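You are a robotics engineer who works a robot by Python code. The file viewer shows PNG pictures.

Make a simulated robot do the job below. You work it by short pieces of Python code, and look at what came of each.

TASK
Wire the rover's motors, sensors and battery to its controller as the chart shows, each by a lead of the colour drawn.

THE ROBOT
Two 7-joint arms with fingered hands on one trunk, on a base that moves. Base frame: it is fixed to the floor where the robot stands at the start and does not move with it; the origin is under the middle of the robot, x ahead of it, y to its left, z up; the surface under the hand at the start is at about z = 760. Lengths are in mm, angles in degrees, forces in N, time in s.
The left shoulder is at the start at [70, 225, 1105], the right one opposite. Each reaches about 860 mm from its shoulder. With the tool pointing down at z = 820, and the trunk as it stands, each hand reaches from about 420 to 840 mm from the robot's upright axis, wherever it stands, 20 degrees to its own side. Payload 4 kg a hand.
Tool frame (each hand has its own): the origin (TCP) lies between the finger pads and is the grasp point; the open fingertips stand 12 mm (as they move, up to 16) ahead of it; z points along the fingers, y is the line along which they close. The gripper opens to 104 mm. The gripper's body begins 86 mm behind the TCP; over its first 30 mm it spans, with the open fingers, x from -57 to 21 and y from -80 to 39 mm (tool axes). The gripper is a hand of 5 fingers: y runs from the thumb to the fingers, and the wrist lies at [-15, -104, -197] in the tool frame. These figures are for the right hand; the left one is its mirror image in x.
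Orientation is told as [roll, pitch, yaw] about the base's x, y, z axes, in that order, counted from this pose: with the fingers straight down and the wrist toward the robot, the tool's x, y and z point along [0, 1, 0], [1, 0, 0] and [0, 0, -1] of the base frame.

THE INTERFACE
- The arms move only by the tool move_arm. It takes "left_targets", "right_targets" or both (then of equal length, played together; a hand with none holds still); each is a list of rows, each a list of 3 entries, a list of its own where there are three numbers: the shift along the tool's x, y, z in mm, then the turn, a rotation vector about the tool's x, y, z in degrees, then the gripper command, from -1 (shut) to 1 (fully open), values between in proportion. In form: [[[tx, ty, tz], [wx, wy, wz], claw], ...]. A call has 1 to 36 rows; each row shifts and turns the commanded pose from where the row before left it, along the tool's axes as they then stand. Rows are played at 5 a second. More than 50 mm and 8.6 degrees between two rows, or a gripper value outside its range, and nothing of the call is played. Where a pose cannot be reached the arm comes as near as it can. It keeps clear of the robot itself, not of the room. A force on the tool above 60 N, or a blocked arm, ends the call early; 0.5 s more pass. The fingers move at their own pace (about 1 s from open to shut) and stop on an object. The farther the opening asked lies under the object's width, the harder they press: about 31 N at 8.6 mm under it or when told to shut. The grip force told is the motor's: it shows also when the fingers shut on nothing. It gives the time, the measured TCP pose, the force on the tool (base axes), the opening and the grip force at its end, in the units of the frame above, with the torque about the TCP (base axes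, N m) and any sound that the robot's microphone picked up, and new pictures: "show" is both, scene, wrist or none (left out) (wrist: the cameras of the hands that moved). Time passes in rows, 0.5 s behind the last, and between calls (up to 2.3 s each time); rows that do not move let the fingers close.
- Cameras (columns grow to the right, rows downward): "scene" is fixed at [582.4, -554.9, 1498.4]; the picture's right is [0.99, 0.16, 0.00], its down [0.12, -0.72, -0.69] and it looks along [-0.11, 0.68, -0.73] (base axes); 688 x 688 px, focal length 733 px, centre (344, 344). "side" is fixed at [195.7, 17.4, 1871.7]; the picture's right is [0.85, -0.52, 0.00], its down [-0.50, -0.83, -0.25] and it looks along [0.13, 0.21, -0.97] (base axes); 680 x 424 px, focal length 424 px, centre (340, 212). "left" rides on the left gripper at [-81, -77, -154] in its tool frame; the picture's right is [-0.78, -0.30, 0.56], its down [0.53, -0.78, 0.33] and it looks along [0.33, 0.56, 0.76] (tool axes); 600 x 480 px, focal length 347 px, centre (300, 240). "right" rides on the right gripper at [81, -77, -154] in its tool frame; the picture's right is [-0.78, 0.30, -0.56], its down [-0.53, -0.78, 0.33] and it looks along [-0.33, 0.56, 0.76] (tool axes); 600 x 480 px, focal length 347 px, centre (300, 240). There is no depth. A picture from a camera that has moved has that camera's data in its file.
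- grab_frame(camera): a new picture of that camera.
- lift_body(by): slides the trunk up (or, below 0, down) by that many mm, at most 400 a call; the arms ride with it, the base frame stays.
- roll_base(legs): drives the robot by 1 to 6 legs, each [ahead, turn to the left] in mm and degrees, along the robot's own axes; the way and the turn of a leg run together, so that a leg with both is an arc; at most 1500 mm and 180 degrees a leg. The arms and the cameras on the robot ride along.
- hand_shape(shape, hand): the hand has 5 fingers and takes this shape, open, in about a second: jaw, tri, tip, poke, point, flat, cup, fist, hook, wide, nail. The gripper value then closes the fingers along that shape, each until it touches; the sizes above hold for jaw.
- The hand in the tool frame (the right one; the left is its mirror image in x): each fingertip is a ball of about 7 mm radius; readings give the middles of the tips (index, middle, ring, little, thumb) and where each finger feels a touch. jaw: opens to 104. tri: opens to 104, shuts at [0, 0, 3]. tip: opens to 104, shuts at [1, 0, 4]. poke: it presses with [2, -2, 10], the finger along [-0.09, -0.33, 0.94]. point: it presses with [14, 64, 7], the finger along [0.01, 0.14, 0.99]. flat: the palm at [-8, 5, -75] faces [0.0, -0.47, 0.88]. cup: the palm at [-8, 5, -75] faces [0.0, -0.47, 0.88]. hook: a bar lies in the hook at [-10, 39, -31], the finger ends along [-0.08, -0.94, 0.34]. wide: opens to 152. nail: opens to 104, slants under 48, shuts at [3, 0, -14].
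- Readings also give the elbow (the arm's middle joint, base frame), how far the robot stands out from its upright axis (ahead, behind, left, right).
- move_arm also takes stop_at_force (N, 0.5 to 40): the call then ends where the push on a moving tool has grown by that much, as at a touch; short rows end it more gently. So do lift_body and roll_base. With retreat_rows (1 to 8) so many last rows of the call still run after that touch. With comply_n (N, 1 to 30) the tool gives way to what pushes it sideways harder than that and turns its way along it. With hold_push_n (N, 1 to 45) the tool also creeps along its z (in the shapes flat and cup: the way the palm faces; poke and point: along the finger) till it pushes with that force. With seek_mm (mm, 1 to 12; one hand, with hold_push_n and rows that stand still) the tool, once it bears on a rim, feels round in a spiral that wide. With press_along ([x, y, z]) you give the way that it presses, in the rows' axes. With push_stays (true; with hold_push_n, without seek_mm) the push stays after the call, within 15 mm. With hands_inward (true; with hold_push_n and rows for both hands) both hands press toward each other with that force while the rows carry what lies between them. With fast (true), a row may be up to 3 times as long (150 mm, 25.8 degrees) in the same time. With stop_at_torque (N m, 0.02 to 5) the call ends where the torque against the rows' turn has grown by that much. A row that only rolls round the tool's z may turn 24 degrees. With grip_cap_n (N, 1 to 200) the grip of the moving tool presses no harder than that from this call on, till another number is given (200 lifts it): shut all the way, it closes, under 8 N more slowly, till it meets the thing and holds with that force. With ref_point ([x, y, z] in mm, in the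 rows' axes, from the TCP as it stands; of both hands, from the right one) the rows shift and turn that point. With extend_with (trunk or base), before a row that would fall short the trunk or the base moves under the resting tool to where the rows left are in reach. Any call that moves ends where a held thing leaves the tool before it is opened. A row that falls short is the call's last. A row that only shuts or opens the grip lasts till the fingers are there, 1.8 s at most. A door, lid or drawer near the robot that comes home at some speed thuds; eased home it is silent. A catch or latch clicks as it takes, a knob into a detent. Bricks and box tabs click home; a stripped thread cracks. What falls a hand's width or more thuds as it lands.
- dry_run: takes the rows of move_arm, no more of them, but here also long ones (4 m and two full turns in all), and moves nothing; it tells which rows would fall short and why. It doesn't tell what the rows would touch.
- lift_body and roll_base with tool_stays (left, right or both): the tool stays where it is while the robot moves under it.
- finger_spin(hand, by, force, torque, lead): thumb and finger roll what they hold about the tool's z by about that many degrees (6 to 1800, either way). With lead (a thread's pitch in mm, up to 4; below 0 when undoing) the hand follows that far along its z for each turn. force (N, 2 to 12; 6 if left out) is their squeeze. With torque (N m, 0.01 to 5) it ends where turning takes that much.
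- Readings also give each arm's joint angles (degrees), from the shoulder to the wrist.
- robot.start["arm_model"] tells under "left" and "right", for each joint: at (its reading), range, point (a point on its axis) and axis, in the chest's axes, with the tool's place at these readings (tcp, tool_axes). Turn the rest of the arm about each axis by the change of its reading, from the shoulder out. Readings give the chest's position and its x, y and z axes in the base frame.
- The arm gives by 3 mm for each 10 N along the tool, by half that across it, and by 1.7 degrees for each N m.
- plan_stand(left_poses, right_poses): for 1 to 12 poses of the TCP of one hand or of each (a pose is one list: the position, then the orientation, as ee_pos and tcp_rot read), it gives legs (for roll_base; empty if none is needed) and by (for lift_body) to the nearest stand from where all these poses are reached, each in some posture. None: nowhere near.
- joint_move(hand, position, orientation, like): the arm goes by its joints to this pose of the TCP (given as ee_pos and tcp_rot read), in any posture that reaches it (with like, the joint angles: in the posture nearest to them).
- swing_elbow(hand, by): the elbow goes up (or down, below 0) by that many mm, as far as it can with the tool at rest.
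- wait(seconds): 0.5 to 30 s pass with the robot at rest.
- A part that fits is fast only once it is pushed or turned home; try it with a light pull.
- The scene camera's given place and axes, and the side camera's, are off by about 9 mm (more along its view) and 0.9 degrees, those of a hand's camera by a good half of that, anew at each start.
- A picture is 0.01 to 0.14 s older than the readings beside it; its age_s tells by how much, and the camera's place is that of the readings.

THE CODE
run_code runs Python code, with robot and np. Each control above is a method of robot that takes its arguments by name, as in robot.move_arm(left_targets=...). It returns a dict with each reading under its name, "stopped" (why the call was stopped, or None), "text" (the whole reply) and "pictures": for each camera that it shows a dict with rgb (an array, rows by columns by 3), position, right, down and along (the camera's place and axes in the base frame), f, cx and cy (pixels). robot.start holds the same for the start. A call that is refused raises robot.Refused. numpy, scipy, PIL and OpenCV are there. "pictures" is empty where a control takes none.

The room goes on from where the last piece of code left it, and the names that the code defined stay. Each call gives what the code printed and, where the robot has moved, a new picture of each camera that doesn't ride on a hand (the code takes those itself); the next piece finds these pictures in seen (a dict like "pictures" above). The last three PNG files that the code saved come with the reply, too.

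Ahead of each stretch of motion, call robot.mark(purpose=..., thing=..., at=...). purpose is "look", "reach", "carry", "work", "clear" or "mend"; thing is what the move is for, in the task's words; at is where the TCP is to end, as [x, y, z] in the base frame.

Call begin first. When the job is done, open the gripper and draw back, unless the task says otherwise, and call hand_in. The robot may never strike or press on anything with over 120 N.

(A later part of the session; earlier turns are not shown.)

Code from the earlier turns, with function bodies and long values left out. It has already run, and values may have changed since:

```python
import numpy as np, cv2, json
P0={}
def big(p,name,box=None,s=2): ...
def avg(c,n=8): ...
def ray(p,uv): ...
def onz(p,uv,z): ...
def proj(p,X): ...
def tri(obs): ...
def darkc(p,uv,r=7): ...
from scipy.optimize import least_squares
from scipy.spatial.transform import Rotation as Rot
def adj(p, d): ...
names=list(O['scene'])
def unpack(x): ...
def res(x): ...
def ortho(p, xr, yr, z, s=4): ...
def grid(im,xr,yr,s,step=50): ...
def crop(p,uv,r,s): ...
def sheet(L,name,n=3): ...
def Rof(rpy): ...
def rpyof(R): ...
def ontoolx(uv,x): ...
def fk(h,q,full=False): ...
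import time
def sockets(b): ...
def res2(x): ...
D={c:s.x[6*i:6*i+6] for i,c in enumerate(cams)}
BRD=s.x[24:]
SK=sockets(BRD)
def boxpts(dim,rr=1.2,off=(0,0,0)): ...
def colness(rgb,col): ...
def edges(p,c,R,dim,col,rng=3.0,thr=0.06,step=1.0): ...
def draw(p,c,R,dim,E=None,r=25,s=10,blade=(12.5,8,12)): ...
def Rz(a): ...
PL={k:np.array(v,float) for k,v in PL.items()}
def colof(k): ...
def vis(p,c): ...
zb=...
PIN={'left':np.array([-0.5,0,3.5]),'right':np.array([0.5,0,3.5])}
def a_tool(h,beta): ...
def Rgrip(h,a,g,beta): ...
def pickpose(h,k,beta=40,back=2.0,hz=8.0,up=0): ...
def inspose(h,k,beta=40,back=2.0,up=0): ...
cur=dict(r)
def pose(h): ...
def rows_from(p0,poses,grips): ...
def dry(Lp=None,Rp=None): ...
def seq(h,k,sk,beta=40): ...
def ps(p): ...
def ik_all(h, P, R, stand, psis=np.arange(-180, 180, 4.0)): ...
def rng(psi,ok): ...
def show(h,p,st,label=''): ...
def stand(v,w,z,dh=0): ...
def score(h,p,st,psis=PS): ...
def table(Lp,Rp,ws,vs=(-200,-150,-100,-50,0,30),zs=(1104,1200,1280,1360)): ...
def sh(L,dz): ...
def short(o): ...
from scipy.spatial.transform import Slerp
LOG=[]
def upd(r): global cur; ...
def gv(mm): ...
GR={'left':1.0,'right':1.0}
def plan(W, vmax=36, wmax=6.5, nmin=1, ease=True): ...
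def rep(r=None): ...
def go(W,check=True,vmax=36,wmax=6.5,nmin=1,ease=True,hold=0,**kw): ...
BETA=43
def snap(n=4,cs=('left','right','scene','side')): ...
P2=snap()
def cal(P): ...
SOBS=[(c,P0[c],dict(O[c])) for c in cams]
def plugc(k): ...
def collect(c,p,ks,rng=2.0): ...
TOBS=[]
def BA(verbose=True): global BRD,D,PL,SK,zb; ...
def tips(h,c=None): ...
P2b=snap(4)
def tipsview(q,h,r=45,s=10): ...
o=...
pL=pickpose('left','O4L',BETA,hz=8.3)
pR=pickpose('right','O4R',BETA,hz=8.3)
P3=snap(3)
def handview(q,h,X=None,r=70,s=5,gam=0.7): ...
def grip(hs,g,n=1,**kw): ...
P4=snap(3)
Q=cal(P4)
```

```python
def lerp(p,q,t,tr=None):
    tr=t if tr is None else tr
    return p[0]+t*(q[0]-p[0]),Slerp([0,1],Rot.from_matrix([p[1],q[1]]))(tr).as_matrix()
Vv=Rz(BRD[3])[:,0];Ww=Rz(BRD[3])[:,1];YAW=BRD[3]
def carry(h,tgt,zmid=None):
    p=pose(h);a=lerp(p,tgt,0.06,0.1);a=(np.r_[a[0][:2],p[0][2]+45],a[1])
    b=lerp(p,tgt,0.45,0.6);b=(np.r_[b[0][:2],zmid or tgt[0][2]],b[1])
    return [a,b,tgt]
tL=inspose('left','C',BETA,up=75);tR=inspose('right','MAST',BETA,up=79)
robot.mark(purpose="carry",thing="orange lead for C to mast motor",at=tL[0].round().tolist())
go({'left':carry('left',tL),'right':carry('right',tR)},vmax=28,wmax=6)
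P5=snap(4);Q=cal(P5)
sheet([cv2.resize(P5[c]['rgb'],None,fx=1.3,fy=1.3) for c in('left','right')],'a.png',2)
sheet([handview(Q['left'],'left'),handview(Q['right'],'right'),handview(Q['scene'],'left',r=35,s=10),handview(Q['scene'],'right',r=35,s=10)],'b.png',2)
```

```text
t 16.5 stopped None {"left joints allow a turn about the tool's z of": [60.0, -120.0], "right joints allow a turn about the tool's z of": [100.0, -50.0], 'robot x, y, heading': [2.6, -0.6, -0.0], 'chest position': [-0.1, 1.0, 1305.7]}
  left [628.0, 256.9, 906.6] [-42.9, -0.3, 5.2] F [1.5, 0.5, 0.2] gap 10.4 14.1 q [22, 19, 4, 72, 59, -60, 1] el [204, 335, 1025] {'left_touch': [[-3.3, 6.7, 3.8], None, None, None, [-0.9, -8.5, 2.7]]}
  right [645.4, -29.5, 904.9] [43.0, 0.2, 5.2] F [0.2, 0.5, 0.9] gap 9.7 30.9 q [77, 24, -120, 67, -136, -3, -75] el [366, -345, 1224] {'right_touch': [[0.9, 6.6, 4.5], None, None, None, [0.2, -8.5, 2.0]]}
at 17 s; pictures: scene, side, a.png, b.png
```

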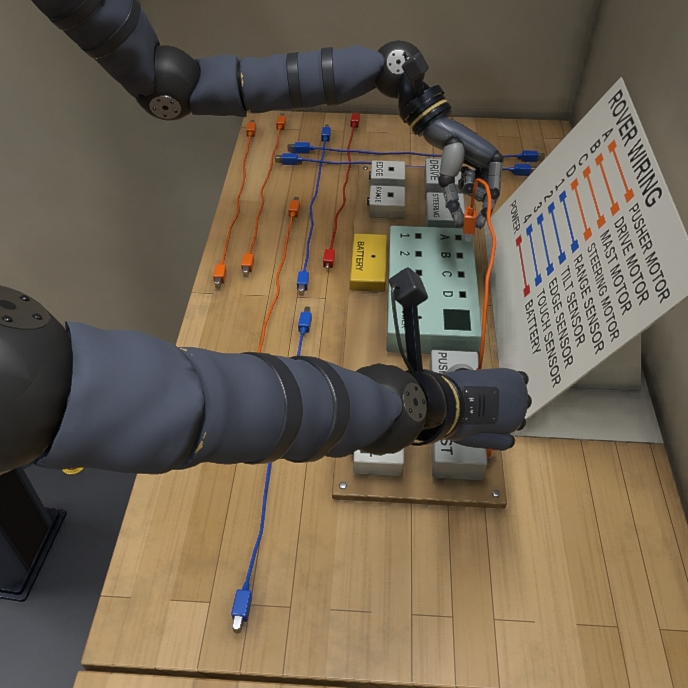

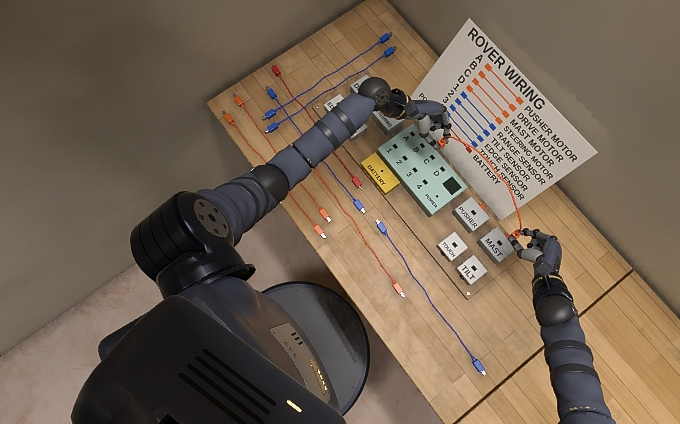

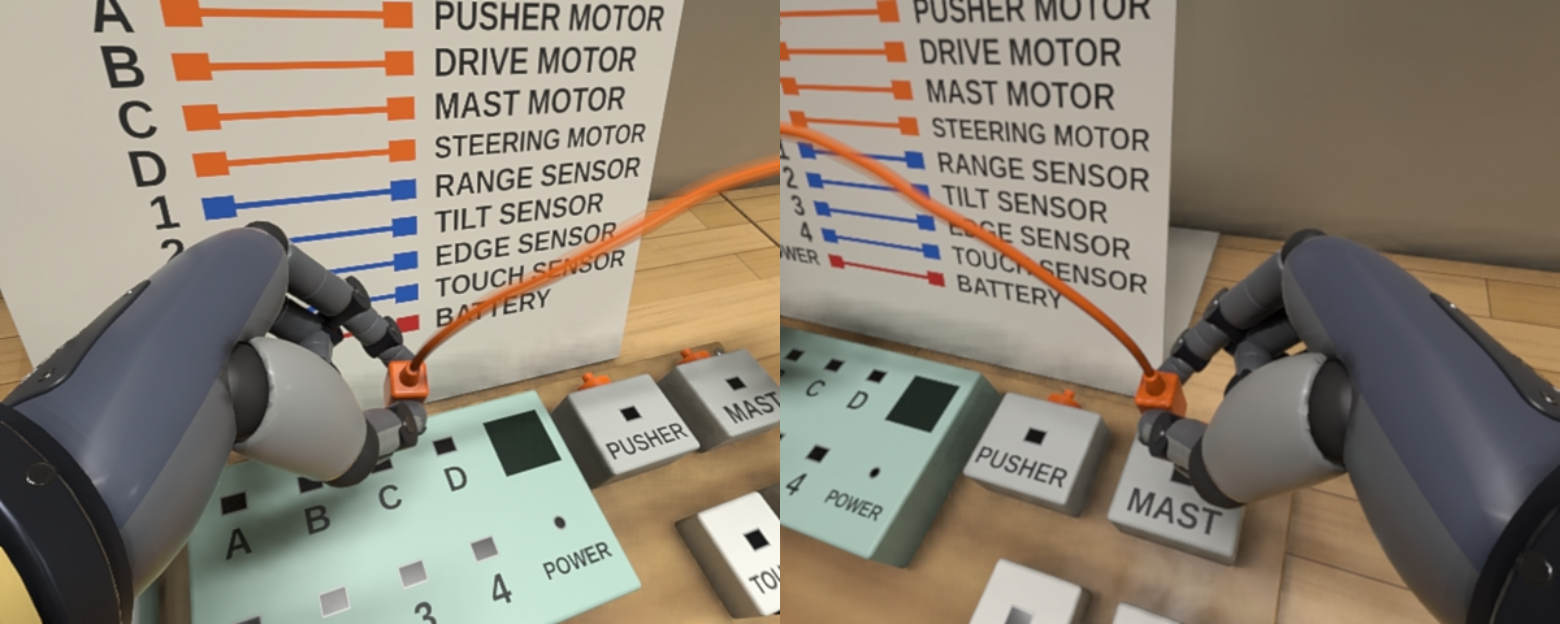

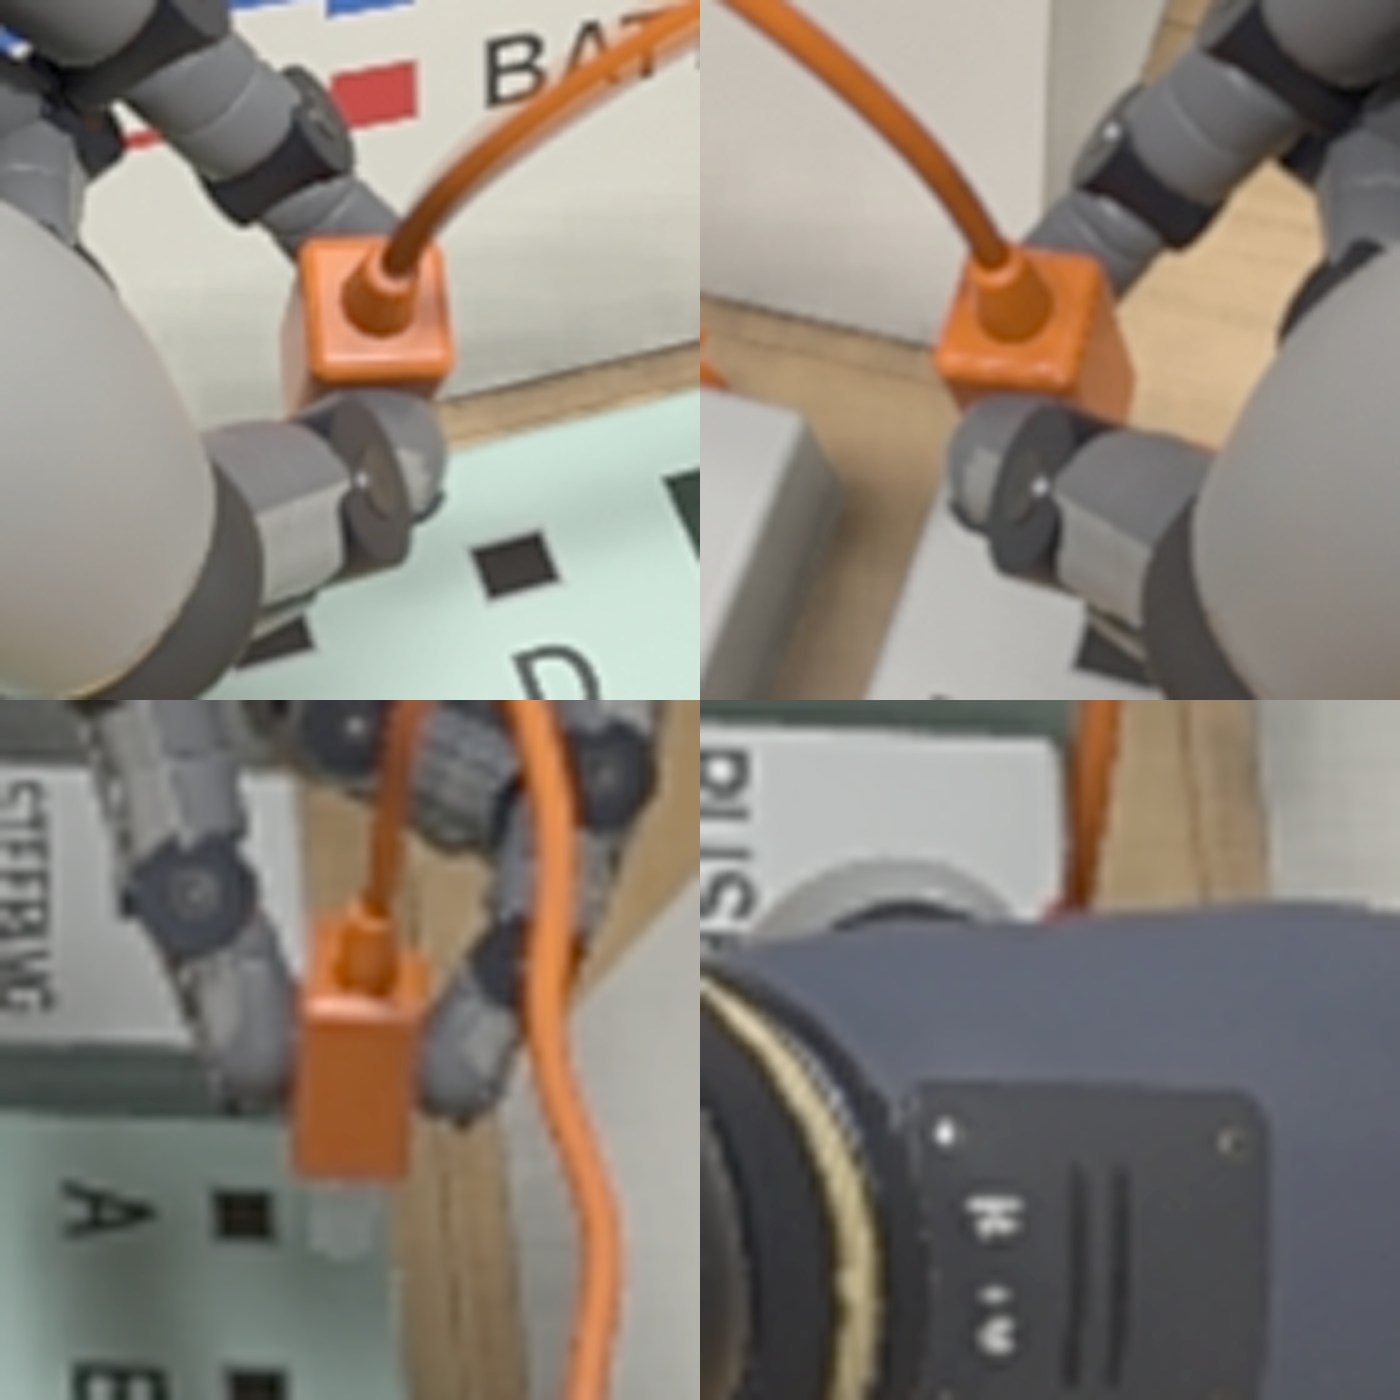

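```python
def sockpoly(k,grow=0):
    if k in('POWER','BATTERY'): t=np.linspace(0,2*np.pi,16,endpoint=False);return SK[k]+(3.2+grow)*(np.outer(np.cos(t),Vv)+np.outer(np.sin(t),Ww))
    return np.array([SK[k]+a*(4.55+grow)*Vv+b*(6.5+grow)*Ww for a,b in[(1,1),(1,-1),(-1,-1),(-1,1)]])
def pmask(shape,uv):
    m=np.zeros(shape[:2],np.uint8);cv2.fillPoly(m,[np.round((uv-.5)*16).astype(np.int32)],1,shift=4);return m>0
USED=set()
def findsockets(c,p,tol=0.15):
    q=adj(p,D[c]);g=cv2.cvtColor(p['rgb'],cv2.COLOR_RGB2GRAY).astype(float);out={}
    for k in names:
        if k in USED or not vis(q,SK[k]):continue
        uv=proj(q,sockpoly(k));A_=cv2.contourArea(uv.astype(np.float32))
        if A_<14 or (q['position'][2]-SK[k][2])/np.linalg.norm(q['position']-SK[k])<0.3:continue
        sh_=np.zeros(2);good=True
        for it in range(3):
            big_=proj(q,sockpoly(k,3.0))+sh_
            if big_.min()<1 or big_[:,0].max()>g.shape[1]-1 or big_[:,1].max()>g.shape[0]-1: good=False;break
            mi=pmask(g.shape,proj(q,sockpoly(k,-1.5))+sh_);mo=pmask(g.shape,big_);ring=pmask(g.shape,proj(q,sockpoly(k,4.2))+sh_)&~pmask(g.shape,proj(q,sockpoly(k,2.4))+sh_)
            if not mi.any() or not ring.any(): good=False;break
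            lo=np.median(g[mi]);bg=np.median(g[ring])
            if bg-lo<55: good=False;break
            w=np.clip(((bg-g)/(bg-lo)-.1)/.8,0,1)*mo;ys,xs=np.nonzero(w);ww=w[ys,xs]
            cen=np.array([(xs*ww).sum(),(ys*ww).sum()])/ww.sum()+.5
            M=cv2.moments(uv.astype(np.float32));sh_=cen-np.array([M['m10'],M['m01']])/M['m00']
        if good and abs(ww.sum()/A_-1)<tol and np.percentile(np.abs(g[ring]-bg),97)<0.2*(bg-lo): out[k]=proj(q,SK[k])+sh_
    return out
def addsock(P,cs=('left','right')):
    for c in cs:
        o=findsockets(c,P[c]);q=adj(P[c],D[c]);print(c,{k:(v-proj(q,SK[k])).round(1).tolist() for k,v in o.items()})
        if len(o)>=2:SOBS.append((c,P[c],o))
addsock(P5);addsock(P2,('scene','side'))
BA()
Vv=Rz(BRD[3])[:,0];Ww=Rz(BRD[3])[:,1];YAW=BRD[3]
DIM=np.array([27.,15.,14.])
def Rnom(h,beta): 
    at=a_tool(h,beta);y=np.array([0,1.,0]);return np.stack([at,y,np.cross(at,y)],1)
INH={}
def segd(u,a,b):
    t=np.clip((u-a)@(b-a)/((b-a)@(b-a)),0,1);return np.linalg.norm(u-a-t[...,None]*(b-a),axis=-1)
def inhand(h,Q,col,views,init=None,beta=None,show=True):
    Pt,Rt=pose(h);ft=np.array(cur[h+'_fingertips']);mid=(ft[0]+ft[4])/2+np.array([0,.4,0])
    R0_=Rnom(h,beta or BETA);c0=mid+2*R0_[:,0]
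    x=np.zeros(6) if init is None else init.copy()
    def get(x): return Pt+Rt@(c0+R0_@x[:3]),Rt@R0_@Rot.from_rotvec(np.radians(x[3:])).as_matrix()
    for rg in(6,4,2.5,1.5,1.5):
        c,R=get(x);EE=[]
        for cn in views:
            q=Q[cn]
            if not vis(q,c):continue
            E=edges(q,c,R,DIM,col,rng=rg if cn in('left','right') else min(rg,2),thr=0.08)
            if cn==h:
                tb=Pt+Rt@ft[4];a=proj(q,tb);b=proj(q,Pt+Rt@np.array([0,-27,-25.]));rr=8.8*q['f']/((tb-q['position'])@q['along'])+1.5
                E=[e for e in E if segd(e[1],a,b)>rr]
            if len(E)>4:EE.append((cn,E,np.array([e[0] for e in E]),np.array([e[1] for e in E]),np.array([e[2] for e in E])))
        def f(x):
            c,R=get(x[:6]);r=[]
            for i,(cn,E,m,u,n) in enumerate(EE): r.append(((proj(Q[cn],c+(m*DIM)@R.T)-u+(x[6+2*i:8+2*i] if cn!=h else 0))*n).sum(1)/0.45)
            r.append([((Pt+Rt@mid-c)@R[:,1])/0.5]);r.append(x[:6]/np.array([2.5,3,2,8,8,8]));r.append(x[6:]/0.4)
            return np.concatenate(r)
        s=least_squares(f,np.r_[x,np.zeros(2*len(EE))],loss='cauchy',f_scale=1.2 if rg<3 else 4);x=s.x[:6]
    c,R=get(x);sd=np.sqrt(np.diag(np.linalg.pinv(s.jac.T@s.jac)))[:6]
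    INH[h]=(Rt.T@(c-Pt),Rt.T@R,x)
    print(h,'in hand',x.round(1),'sd',sd.round(1),'med',np.median(np.abs(s.fun)).round(2),[(e[0],len(e[1])) for e in EE],'tip',(c+26*R[:,0]).round(1))
    ims=[]
    for cn,E,*_ in EE:
        r_,s_=(40,9) if cn==h else (24,15)
        im=draw(Q[cn],c,R,DIM,E,r=r_,s=s_);u=proj(Q[cn],c);o=np.array([int(u[0])-r_,int(u[1])-r_]);t=np.linspace(0,2*np.pi,24)
        for l,rad in((-13.5,4.2),(-23.5,2.6)):
            cv2.polylines(im,[((proj(Q[cn],c+l*R[:,0]+rad*(np.outer(np.cos(t),R[:,1])+np.outer(np.sin(t),R[:,2])))-o)*s_).round().astype(np.int32)],False,(0,255,0),1,cv2.LINE_AA)
        ims.append(im)
    return ims
Q=cal(P5)
L=inhand('left',Q,'o',['left'])+inhand('left',Q,'o',['left','scene'])+inhand('right',Q,'o',['right'])
sheet(L,'b.png',2)
```

```text
left {'D': [-0.9, -1.6], 's4': [-0.8, -2.6], 'POWER': [-1.4, -2.3], 'PUSHER': [-1.9, -1.7], 'MAST': [-2.6, -1.7]}
right {'C': [-1.1, 0.4], 'D': [-1.1, 0.3], 's4': [-1.1, 0.3], 'POWER': [-1.2, 0.2], 'PUSHER': [-1.4, -0.1]}
scene {'A': [0.0, -0.0], 'B': [-0.0, -0.0], 'C': [0.0, -0.1], 'D': [-0.0, -0.0], 's1': [0.0, -0.0], 's2': [0.0, 0.0], 's3': [-0.0, 0.0], 's4': [0.0, -0.0], 'PUSHER': [-0.0, 0.0], 'MAST': [-0.1, -0.1], 'TOUCH': [0.0, 0.0], 'TILT': [0.0, -0.0], 'STEERING': [0.0, -0.2], 'DRIVE': [0.0, -0.1], 'RANGE': [0.1, -0.1], 'EDGE': [-0.0, -0.1]}
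side {'A': [-0.0, 0.0], 'B': [0.0, -0.0], 'C': [0.0, 0.0], 'D': [0.0, 0.1], 's1': [0.0, 0.0], 's2': [-0.0, 0.0], 's3': [-0.0, 0.0], 's4': [0.0, 0.0], 'PUSHER': [-0.0, -0.0], 'MAST': [-0.0, -0.0], 'TOUCH': [-0.0, -0.0], 'TILT': [-0.0, -0.0], 'STEERING': [0.0, -0.0], 'RANGE': [0.0, 0.0]}
scene [-2.3  -4.52  2.33  0.08  0.51  0.22] [1.01 0.56 0.56 0.02 0.06 0.06]
side [-6.88 -6.29  0.24  0.07  0.25  0.21] [2.24 2.27 0.72 0.11 0.11 0.07]
left [-3.22  1.2  -7.18 -0.16 -0.09  0.03] [0.37 0.45 0.62 0.09 0.07 0.07]
right [-0.59 -2.05 -1.2  -0.09  0.2   0.38] [0.45 0.44 0.5  0.09 0.08 0.09]
board [619.86 338.05 811.91   5.25] [0.49 0.35 0.39 0.07] table 761.76 med 0.29
[[ 0.15 -0.15 -0.04  0.02 -0.01  0.02]
 [-0.15  0.34 -0.03 -0.07 -0.03 -0.07]
 [-0.07  0.3  -0.78 -0.04  0.06  0.02]
 [ 0.41 -0.06 -0.12  0.01  0.03  0.03]
 [ 0.08  0.01  1.59 -0.01 -0.02 -0.07]
 [ 0.2  -0.34  0.16  0.05  0.05  0.02]]
left in hand [-17.3  -3.3  -3.1   9.2 -12.4  24.4] sd [2.8 1.3 0.9 0.6 0.7 0.9] med 0.4 [('left', 79)] tip [634.3 250.2 898. ]
left in hand [-3.5  0.3  0.9  4.5 -9.3 -0.8] sd [0.9 0.5 0.3 0.9 0.5 0.9] med 0.64 [('left', 66), ('scene', 51)] tip [627.6 247.7 881.5]
right in hand [-6.3 -3.3  0.5 -1.8 -4.2 -2.1] sd [1.4 0.7 0.4 1.1 0.6 0.8] med 0.31 [('right', 51)] tip [640.5 -29.6 881.1]
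at 17 s; pictures: b.png
```

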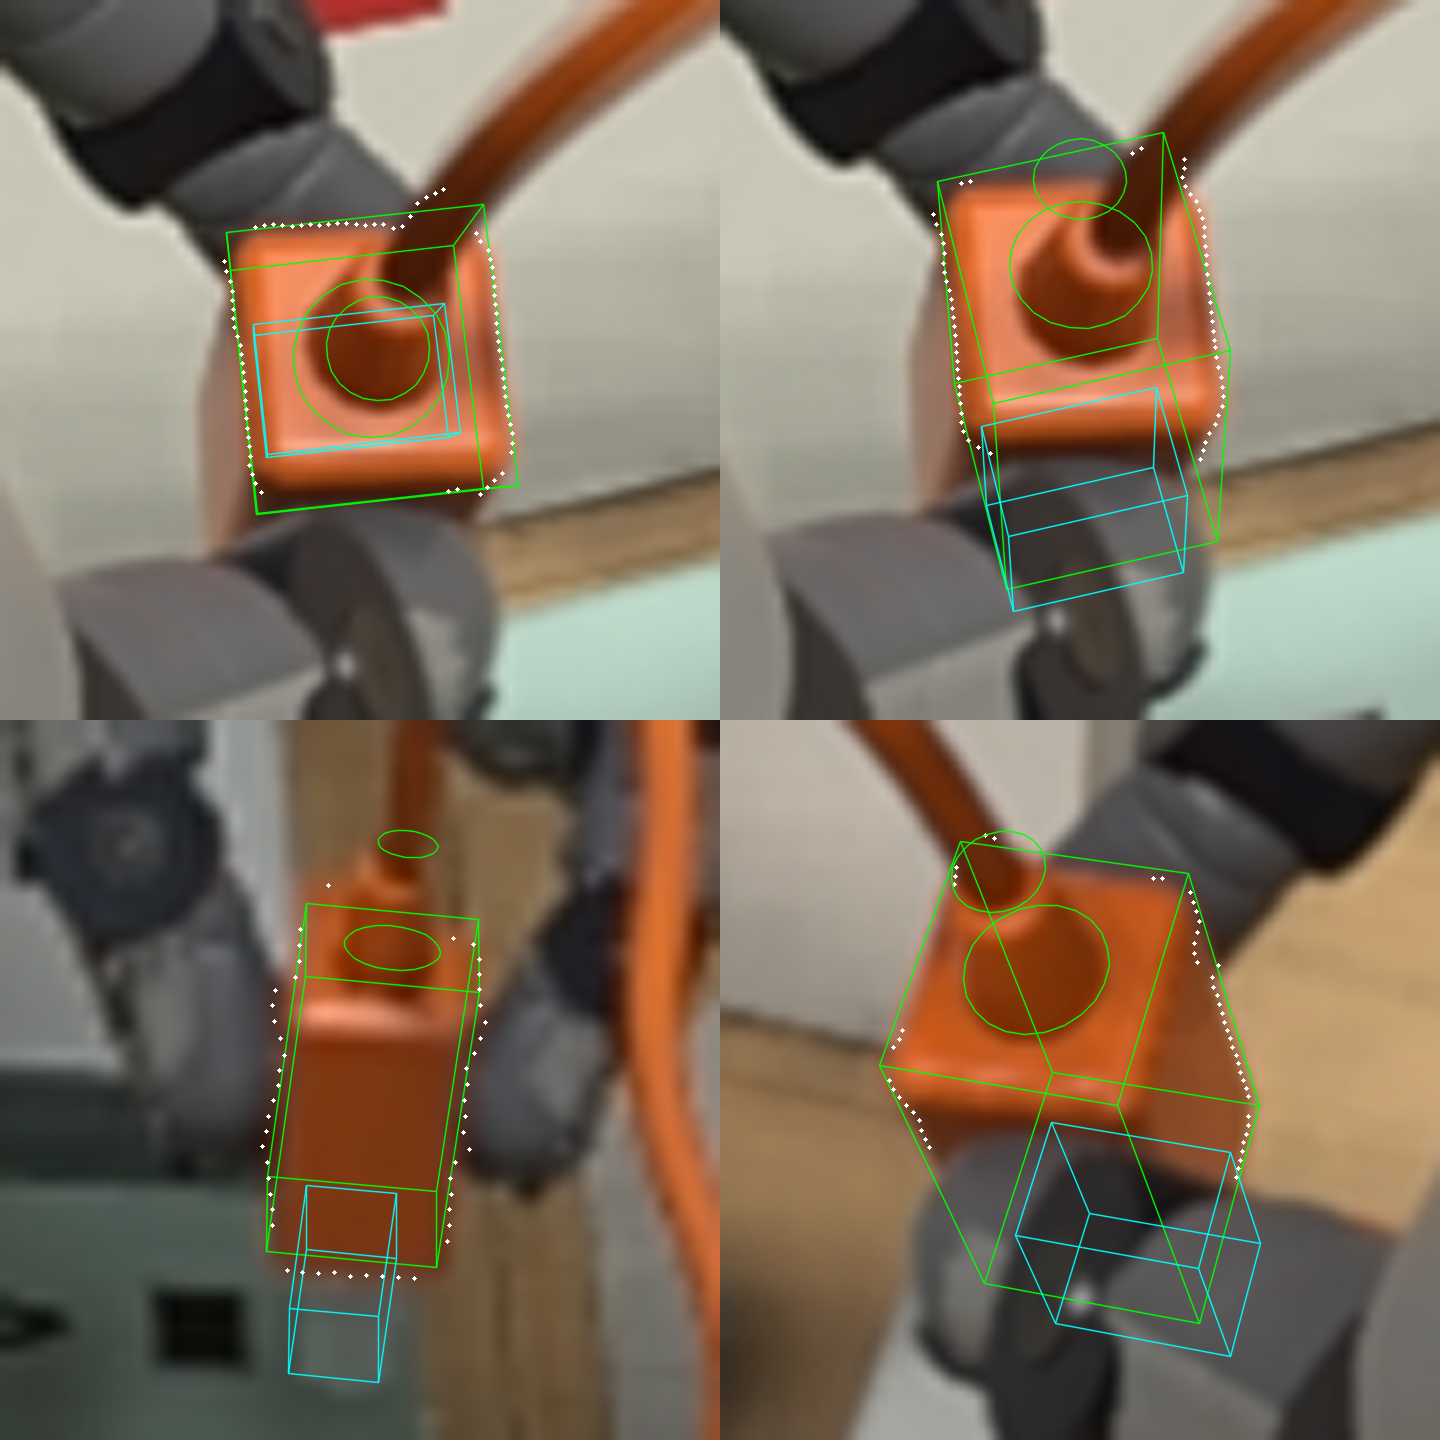

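```python
from scipy.ndimage import distance_transform_edt, gaussian_filter
GEO=dict(L=27.,W=15.,H=14.,rr=1.5,r0=3.9,r1=2.7,cl=9.5)
def mesh(G):
    h=np.array([G['L'],G['W'],G['H']])/2;rr=G['rr'];F=[]
    t=np.tan(np.pi/8);ch=rr*(1-t)   # chamfer tangent to the rounding
    def v(ax,sg):
        p=np.array(sg)*(h-ch);p[ax]=sg[ax]*h[ax];return p
    for ax in range(3):
        a,b=[i for i in range(3) if i!=ax]
        for s_ in(-1,1):
            P=[]
            for sa,sb in[(1,1),(1,-1),(-1,-1),(-1,1)]:
                sg=[0,0,0];sg[ax]=s_;sg[a]=sa;sg[b]=sb;P.append(v(ax,sg))
            n=np.zeros(3);n[ax]=s_;F.append((np.array(P),n,0))
    for ax in range(3):
        a,b=[i for i in range(3) if i!=ax]
        for sa in(-1,1):
            for sb in(-1,1):
                P=[]
                for s_,f_ in[(1,a),(1,b),(-1,b),(-1,a)]:
                    sg=[0,0,0];sg[ax]=s_;sg[a]=sa;sg[b]=sb;P.append(v(f_,sg))
                n=np.zeros(3);n[a]=sa;n[b]=sb;F.append((np.array(P),n/2**.5,1))
    for sx in(-1,1):
        for sy in(-1,1):
            for sz in(-1,1): F.append((np.array([v(i,[sx,sy,sz]) for i in range(3)]),np.array([sx,sy,sz])/3**.5,1))
    N=12;an=np.linspace(0,2*np.pi,N+1);am=np.linspace(0,2*np.pi,3*N+1)
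    ring=lambda x,r_,a:np.stack([np.full(len(a),x),r_*np.cos(a),r_*np.sin(a)],1)
    sl=(G['r0']-G['r1'])/G['cl']
    for i in range(N):
        a=am[3*i:3*i+4];m=(an[i]+an[i+1])/2;n=np.array([-sl,np.cos(m),np.sin(m)])
        F.append((np.r_[ring(-h[0],G['r0'],a),ring(-h[0]-G['cl'],G['r1'],a[::-1])],n/np.linalg.norm(n),2))
    F.append((ring(-h[0]-G['cl'],G['r1'],am[:-1]),np.array([-1.,0,0]),3))
    return F
SS=8
def render(q,c,R,F,o,n,sig):
    lab=np.zeros((n*SS,n*SS),np.uint8);e=R.T@(q['position']-c)
    order=range(len(F)) if e[0]<-13.5 else list(range(26,len(F)))+list(range(26))
    for i in order:
        P,nn,kd=F[i]
        if (e-P[0])@nn>0 or (kd==2 and (e-P[0])@nn>-0.15*np.linalg.norm(e)):
            uv=(proj(q,c+P@R.T)-o)*SS-.5
            cv2.fillPoly(lab,[np.round(uv*16).astype(np.int32)],i+1,shift=4)
    idx=(np.arange(n*SS)//SS);pix=(idx[:,None]*n+idx[None,:])*(len(F)+1)+lab
    A=np.bincount(pix.ravel(),minlength=n*n*(len(F)+1)).reshape(n,n,-1)[...,1:].astype(np.float32)/SS**2
    return cv2.GaussianBlur(A,(0,0),sig)
SIG=dict(left=.65,right=.85,scene=.5,side=.5)
class View:
    def __init__(s,q,cn,c,col,occl=()):
        s.q=q;s.cn=cn;s.col=col;u=proj(q,c);s.k=q['f']/((c-q['position'])@q['along'])
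        s.n=int(2*(s.k*19+6));s.o=np.floor(u-s.n/2).astype(int)
        im=cv2.copyMakeBorder(q['rgb'],200,200,200,200,cv2.BORDER_CONSTANT)
        s.I=im[s.o[1]+200:s.o[1]+200+s.n,s.o[0]+200:s.o[0]+200+s.n].astype(float)
        s.uv=np.stack(np.meshgrid(np.arange(s.n),np.arange(s.n)),-1)+s.o+.5
        s.ok=(s.uv.min(-1)>1)&(s.uv[...,0]<q['rgb'].shape[1]-1)&(s.uv[...,1]<q['rgb'].shape[0]-1)
        for a,b,rad in occl:
            if (a-q['position'])@q['along']<(c-q['position'])@q['along']:
                s.ok&=segd(s.uv,proj(q,a),proj(q,b))>rad*q['f']/((a-q['position'])@q['along'])+1.2
        s.cm=colness(s.I,col)>(0.11 if col=='b' else 0.17)
        s.sig=SIG[cn]
    def prep(s,c,R,F,G,mar):
        A=render(s.q,c,R,F,s.o,s.n,s.sig);sil=A.sum(-1)>.5;dout=distance_transform_edt(~sil)
        src=(dout>mar)&~cv2.dilate(s.cm.astype(np.uint8),np.ones((3,3))).astype(bool)&s.ok
        _,ij=distance_transform_edt(~src,return_indices=True);s.bg=cv2.GaussianBlur(s.I[ij[0],ij[1]],(0,0),0.8)
        w=s.ok&(dout<mar+1)
        # cord: from the relief's top toward plug-coloured pixels outside the outline
        top=proj(s.q,c-(13.5+G['cl'])*R[:,0]);dt=np.linalg.norm(s.uv-top,axis=-1)
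        cand=s.cm&(dout>max(2.5,mar))&(dt<10*s.k+3)
        if cand.sum()>2:
            pts=s.uv[cand];pts=pts[np.argsort(dt[cand])[:max(4,int(10*s.k**2))]];e=pts.mean(0)
            w&=segd(s.uv,top,top+(e-top)*1.6)>1.9*s.k+.6
        else: w&=dt>1.9*s.k+.6
        # blade side is not modelled
        e=R.T@(s.q['position']-c)
        if e[0]>13.5: w&=segd(s.uv,proj(s.q,c+14*R[:,0]),proj(s.q,c+24*R[:,0]))>6.5*s.k
        s.w=w;s.vis=np.nonzero(A[w].sum(0)>.15)[0]
        Nn=np.array([F[i][1] for i in s.vis]);kd=np.array([F[i][2] for i in s.vis])
        K=(Nn@Nn.T>.6)&((kd[:,None]>=2)==(kd[None,:]>=2))&~np.eye(len(kd),dtype=bool)
        Lp=np.diag(K.sum(1))-K.astype(float);s.reg=Lp*0.25+np.eye(len(kd))*0.02
        s.mean=np.median(s.I[w&s.cm],0) if (w&s.cm).any() else np.zeros(3)
        s.rw=np.ones(w.sum())
        for i in range(2):
            r=s.res(c,R,F,raw=True);s.rw=1/np.sqrt(1+(r**2).sum(1)/22**2)
    def res(s,c,R,F,raw=False):
        A=render(s.q,c,R,F,s.o,s.n,s.sig)[s.w];cov=A.sum(1);Av=A[:,s.vis]
        y=s.I[s.w]-(1-cov)[:,None]*s.bg[s.w]-cov[:,None]*s.mean;Aw=Av*s.rw[:,None]
        C=np.linalg.solve(Aw.T@Aw+s.reg,Aw.T@(y*s.rw[:,None]));r=y-Av@C;s.r=r
        return r if raw else (r*s.rw[:,None]).ravel()
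    def show(s,c,R,F,size=460):
        z=size/s.n;im=cv2.resize(np.clip(255*(s.I/255)**.8,0,255).astype(np.uint8),(size,size),interpolation=cv2.INTER_CUBIC)
        e=R.T@(s.q['position']-c)
        for P,nn,kd in F:
            if kd in(0,3) and (e-P[0])@nn>0: cv2.polylines(im,[np.round((proj(s.q,c+P@R.T)-s.o)*z).astype(np.int32)],True,(0,255,0),1,cv2.LINE_AA)
        t=np.linspace(0,2*np.pi,24);P=np.stack([np.full(24,-GEO['L']/2),GEO['r0']*np.cos(t),GEO['r0']*np.sin(t)],1)
        cv2.polylines(im,[np.round((proj(s.q,c+P@R.T)-s.o)*z).astype(np.int32)],True,(0,255,0),1,cv2.LINE_AA)
        uv=np.round((proj(s.q,c+np.vstack([f_[0] for f_ in F[:26]])@R.T)-s.o)*z).astype(np.int32);cv2.polylines(im,[cv2.convexHull(uv)],True,(255,255,0),1,cv2.LINE_AA)
        uv=np.round((proj(s.q,c+boxpts((12.5,8,12),2,(19.75,0,0))@R.T)-s.o)*z).astype(np.int32);cv2.polylines(im,[cv2.convexHull(uv)],True,(0,255,255),1,cv2.LINE_AA)
        return im
def gn(f,x,steps,iters=2):
    for it in range(iters):
        r=f(x);J=np.stack([(f(x+d)-f(x-d))/2 for d in np.diag(steps)],1)
        dx=-np.linalg.solve(J.T@J+1e-6*np.eye(len(x)),J.T@r)*steps
        best=min((1,1.8,.5,0),key=lambda a:(f(x+a*dx)**2).sum());x=x+best*dx
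    return x,np.sqrt(np.diag(np.linalg.inv(J.T@J+1e-6*np.eye(len(x)))))*steps,(f(x)**2).sum()
def fingers(h,C=None):
    C=C or cur;Pt,Rt=np.array(C[h+'_ee_pos']),Rof(C[h+'_tcp_rot']);ft=np.array(C[h+'_fingertips'])
    return [(Pt+Rt@ft[4],Pt+Rt@(ft[4]+[0,-12,-26]),8.6),(Pt+Rt@ft[0],Pt+Rt@(ft[0]+[0,14,-14]),7.3)]
# shape calibration on plugs lying flat
C3=[l for l in LOG if abs(l['t']-11.1)<.06][-1]
Q3=cal(P3);Q2=cal(P2);Q00=cal(P0);ZV=zb
items=[('O4L',[View(Q3['left'],'left',plugc('O4L'),'o',fingers('left',C3)),View(Q2['left'],'left',plugc('O4L'),'o'),View(Q00['scene'],'scene',plugc('O4L'),'o')]),
('O4R',[View(Q3['right'],'right',plugc('O4R'),'o',fingers('right',C3)),View(Q2['right'],'right',plugc('O4R'),'o'),View(Q00['scene'],'scene',plugc('O4R'),'o')]),
('B1L',[View(Q2['left'],'left',plugc('B1L'),'b'),View(Q00['right'],'right',plugc('B1L'),'b')]),
('O3L',[View(Q00['left'],'left',plugc('O3L'),'o')]),('B1R',[View(Q2['right'],'right',plugc('B1R'),'b'),View(Q00['scene'],'scene',plugc('B1R'),'b')])]
gk=list(GEO);VV=[(k,v) for k,vs in items for v in vs];off=np.zeros((len(VV),2));yw={k:PL[k][2] for k,_ in items}
def cc(i):
    k,v=VV[i];return plugc(k)+off[i,0]*v.q['right']+off[i,1]*v.q['down']
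t0=time.time()
for it in range(5):
    F=mesh(GEO)
    for i,(k,v) in enumerate(VV):
        v.prep(cc(i),Rz(yw[k]),F,GEO,3 if it<2 else 2)
        off[i]=gn(lambda x:v.res(plugc(k)+x[0]*v.q['right']+x[1]*v.q['down'],Rz(yw[k]),F),off[i],np.full(2,.2/min(v.k,1)),1)[0]
    for k in yw: yw[k]=gn(lambda x:np.concatenate([v.res(cc(i),Rz(x[0]),F) for i,(kk,v) in enumerate(VV) if kk==k]),np.array([yw[k]]),np.array([.7]),1)[0][0]
    if it>0:
        def f(x):
            F=mesh(dict(zip(gk,x)));return np.concatenate([v.res(cc(i),Rz(yw[k]),F) for i,(k,v) in enumerate(VV)])
        GEO=dict(zip(gk,gn(f,np.array([GEO[k] for k in gk]),np.full(7,.3),1)[0]))
    print({k:round(v,2) for k,v in GEO.items()},round(time.time()-t0))
print(off.round(1).tolist(),yw)
F=mesh(GEO);sheet([v.show(cc(i),Rz(yw[k]),F,360) for i,(k,v) in enumerate(VV)],'b.png',4)
```

```text
{'L': 27.0, 'W': 15.0, 'H': 14.0, 'rr': 1.5, 'r0': 3.9, 'r1': 2.7, 'cl': 9.5} 2
{'L': np.float64(27.48), 'W': np.float64(15.49), 'H': np.float64(14.59), 'rr': np.float64(2.22), 'r0': np.float64(3.96), 'r1': np.float64(2.69), 'cl': np.float64(10.13)} 5
{'L': np.float64(27.53), 'W': np.float64(15.56), 'H': np.float64(14.64), 'rr': np.float64(2.19), 'r0': np.float64(4.04), 'r1': np.float64(2.6), 'cl': np.float64(10.71)} 8
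{'L': np.float64(27.53), 'W': np.float64(15.56), 'H': np.float64(14.64), 'rr': np.float64(2.19), 'r0': np.float64(4.04), 'r1': np.float64(2.6), 'cl': np.float64(10.71)} 10
{'L': np.float64(27.53), 'W': np.float64(15.56), 'H': np.float64(14.64), 'rr': np.float64(2.19), 'r0': np.float64(4.04), 'r1': np.float64(2.6), 'cl': np.float64(10.71)} 13
[[0.7, 0.2], [0.0, 0.1], [0.2, 0.9], [-1.1, -0.2], [-0.2, 0.3], [0.1, 0.2], [0.3, 0.1], [0.6, -1.4], [0.4, 0.1], [-0.6, 1.0], [0.6, 0.7]] {'O4L': np.float64(91.32400196454968), 'O4R': np.float64(-90.22278848243997), 'B1L': np.float64(91.96456035903739), 'O3L': np.float64(92.37054683688045), 'B1R': np.float64(-87.74650383456266)}
at 17 s; pictures: b.png
```

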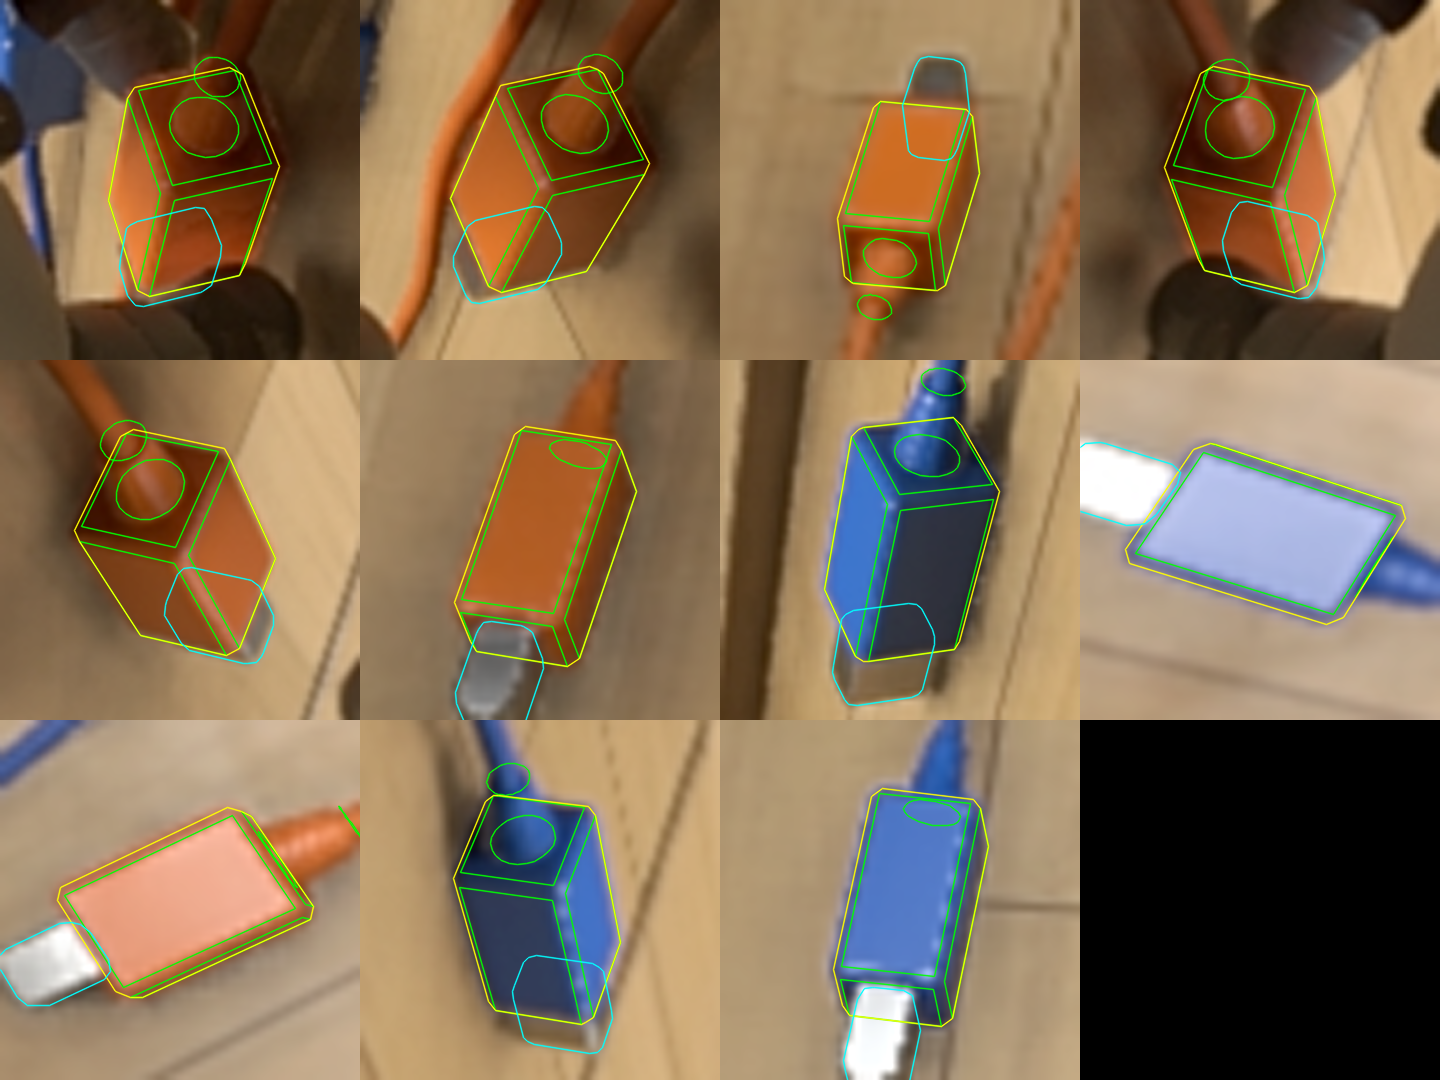

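```python
GEO=dict(L=27.3,W=15.3,H=14.4,rr=2.0,r0=4.0,r1=2.6,cl=10.5);FM=mesh(GEO)
def inhand(h,Q,col,views,starts=None,beta=None,C=None,store=True):
    C=C or cur
    Pt,Rt=np.array(C[h+'_ee_pos']),Rof(C[h+'_tcp_rot']);ft=np.array(C[h+'_fingertips']);mid=(ft[0]+ft[4])/2+np.array([0,.4,0])
    R0_=Rnom(h,beta or BETA);c0=mid-11.5*R0_[:,0]
    def get(x):
        R=Rt@R0_@Rot.from_rotvec(np.radians(x[3:6])).as_matrix();return Pt+Rt@(c0+R0_@x[:3])+13.5*R[:,0],R
    out=[];views=[v for v in views if vis(Q[v],get(np.zeros(6))[0])]
    for x in (starts if starts is not None else [np.zeros(6)]):
        x=np.array(x,float)
        VS=[View(Q[v],v,get(x)[0],col,fingers(h,C)) for v in views];x=np.r_[x,np.zeros(2*(len(VS)-1))]
        def cv_(x,i):
            c,R=get(x);v=VS[i]
            return (c+(x[4+2*i]*v.q['right']+x[5+2*i]*v.q['down'] if i else 0)),R
        def f(x):
            c,R=get(x);r=[v.res(*cv_(x,i),FM)/14 for i,v in enumerate(VS)]
            return np.concatenate(r+[[((Pt+Rt@mid-c)@R[:,1])/0.25],x[:6]/np.array([1.2,3,3,10,10,10]),x[6:]/0.25])
        for sg,mar,st in[(2.2,7,3),(1.6,5,2),(1.2,3.5,1.5),(1,2.5,1),(1,2,1),(1,2,1)]:
            for i,v in enumerate(VS):
                if not hasattr(v,'I0'):v.I0=v.I.copy()
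                sgv=sg if v.k>1.2 else 1
                v.sig=SIG[v.cn]*sgv;v.I=cv2.GaussianBlur(v.I0,(0,0),SIG[v.cn]*np.sqrt(sgv**2-1)) if sgv>1 else v.I0
                v.prep(*cv_(x,i),FM,GEO,mar if v.k>1.2 else 2)
            x,sd,cost=gn(f,x,np.r_[np.array([.3,.15,.15,.8,.6,.6])*st,np.full(len(x)-6,.3)],2)
        cost=sum(np.log1p((v.r**2).sum(1)/22**2).mean() for v in VS[:1])
        c,R=get(x);out.append((cost,x,sd,VS,[v.show(*cv_(x,i),FM) for i,v in enumerate(VS)]))
        print(h,views,'cost %.3f'%cost,x.round(1).tolist(),'sd',sd[:6].round(1).tolist(),'tip',(c+26*R[:,0]).round(1).tolist())
    cost,x,sd,VS,ims=min(out,key=lambda o:o[0]);c,R=get(x)
    if store: INH[h]=(Rt.T@(c-Pt),Rt.T@R,x[:6])
    return ims
Q=cal(P5);t0=time.time()
S3=[np.zeros(6),[0,-1.5,1,5,-5,5],[0,1.5,-1,-5,5,-5]]
L=inhand('left',Q,'o',['left'],S3)
L+=inhand('left',Q,'o',['left','scene'],[INH['left'][2]])+inhand('right',Q,'o',['right'],S3)
L+=inhand('right',Q,'o',['right','side'],[INH['right'][2]],store=False)
print(time.time()-t0)
sheet(L,'b.png',3)
```

```text
left ['left'] cost 0.493 [-7.7, -4.0, -3.2, 12.0, -3.4, 10.9] sd [0.1, 0.0, 0.0, 0.1, 0.1, 0.2] tip [630.5, 253.1, 886.1]
left ['left'] cost 0.497 [-7.9, -4.1, -3.2, 11.9, -3.9, 11.3] sd [0.1, 0.1, 0.0, 0.1, 0.1, 0.2] tip [630.6, 252.9, 886.5]
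left ['left'] cost 0.537 [-6.2, -3.2, -2.7, 11.5, -3.2, 9.7] sd [0.1, 0.0, 0.0, 0.1, 0.1, 0.2] tip [630.5, 252.9, 884.5]
left ['left', 'scene'] cost 0.494 [-7.3, -3.8, -3.1, 11.8, -3.5, 11.2, 0.3, 0.9] sd [0.1, 0.1, 0.0, 0.2, 0.1, 0.2] tip [630.9, 253.0, 885.8]
right ['right'] cost 0.313 [-3.5, -2.2, -0.9, -2.9, -2.4, 2.3] sd [0.2, 0.1, 0.1, 0.3, 0.1, 0.2] tip [644.0, -27.6, 878.3]
right ['right'] cost 0.311 [-3.0, -1.9, -1.1, -3.7, -2.7, 2.1] sd [0.2, 0.1, 0.1, 0.4, 0.1, 0.2] tip [644.2, -27.6, 877.8]
right ['right'] cost 0.315 [-3.7, -2.3, -0.9, -3.0, -1.9, 3.1] sd [0.1, 0.1, 0.1, 0.3, 0.1, 0.2] tip [644.4, -27.3, 878.5]
right ['right', 'side'] cost 0.332 [-2.8, -1.7, -1.2, -3.9, -2.8, 2.0, -0.2, -0.4] sd [0.2, 0.1, 0.1, 0.3, 0.2, 0.2] tip [644.3, -27.5, 877.6]
17.684911012649536
at 17 s; pictures: b.png
```

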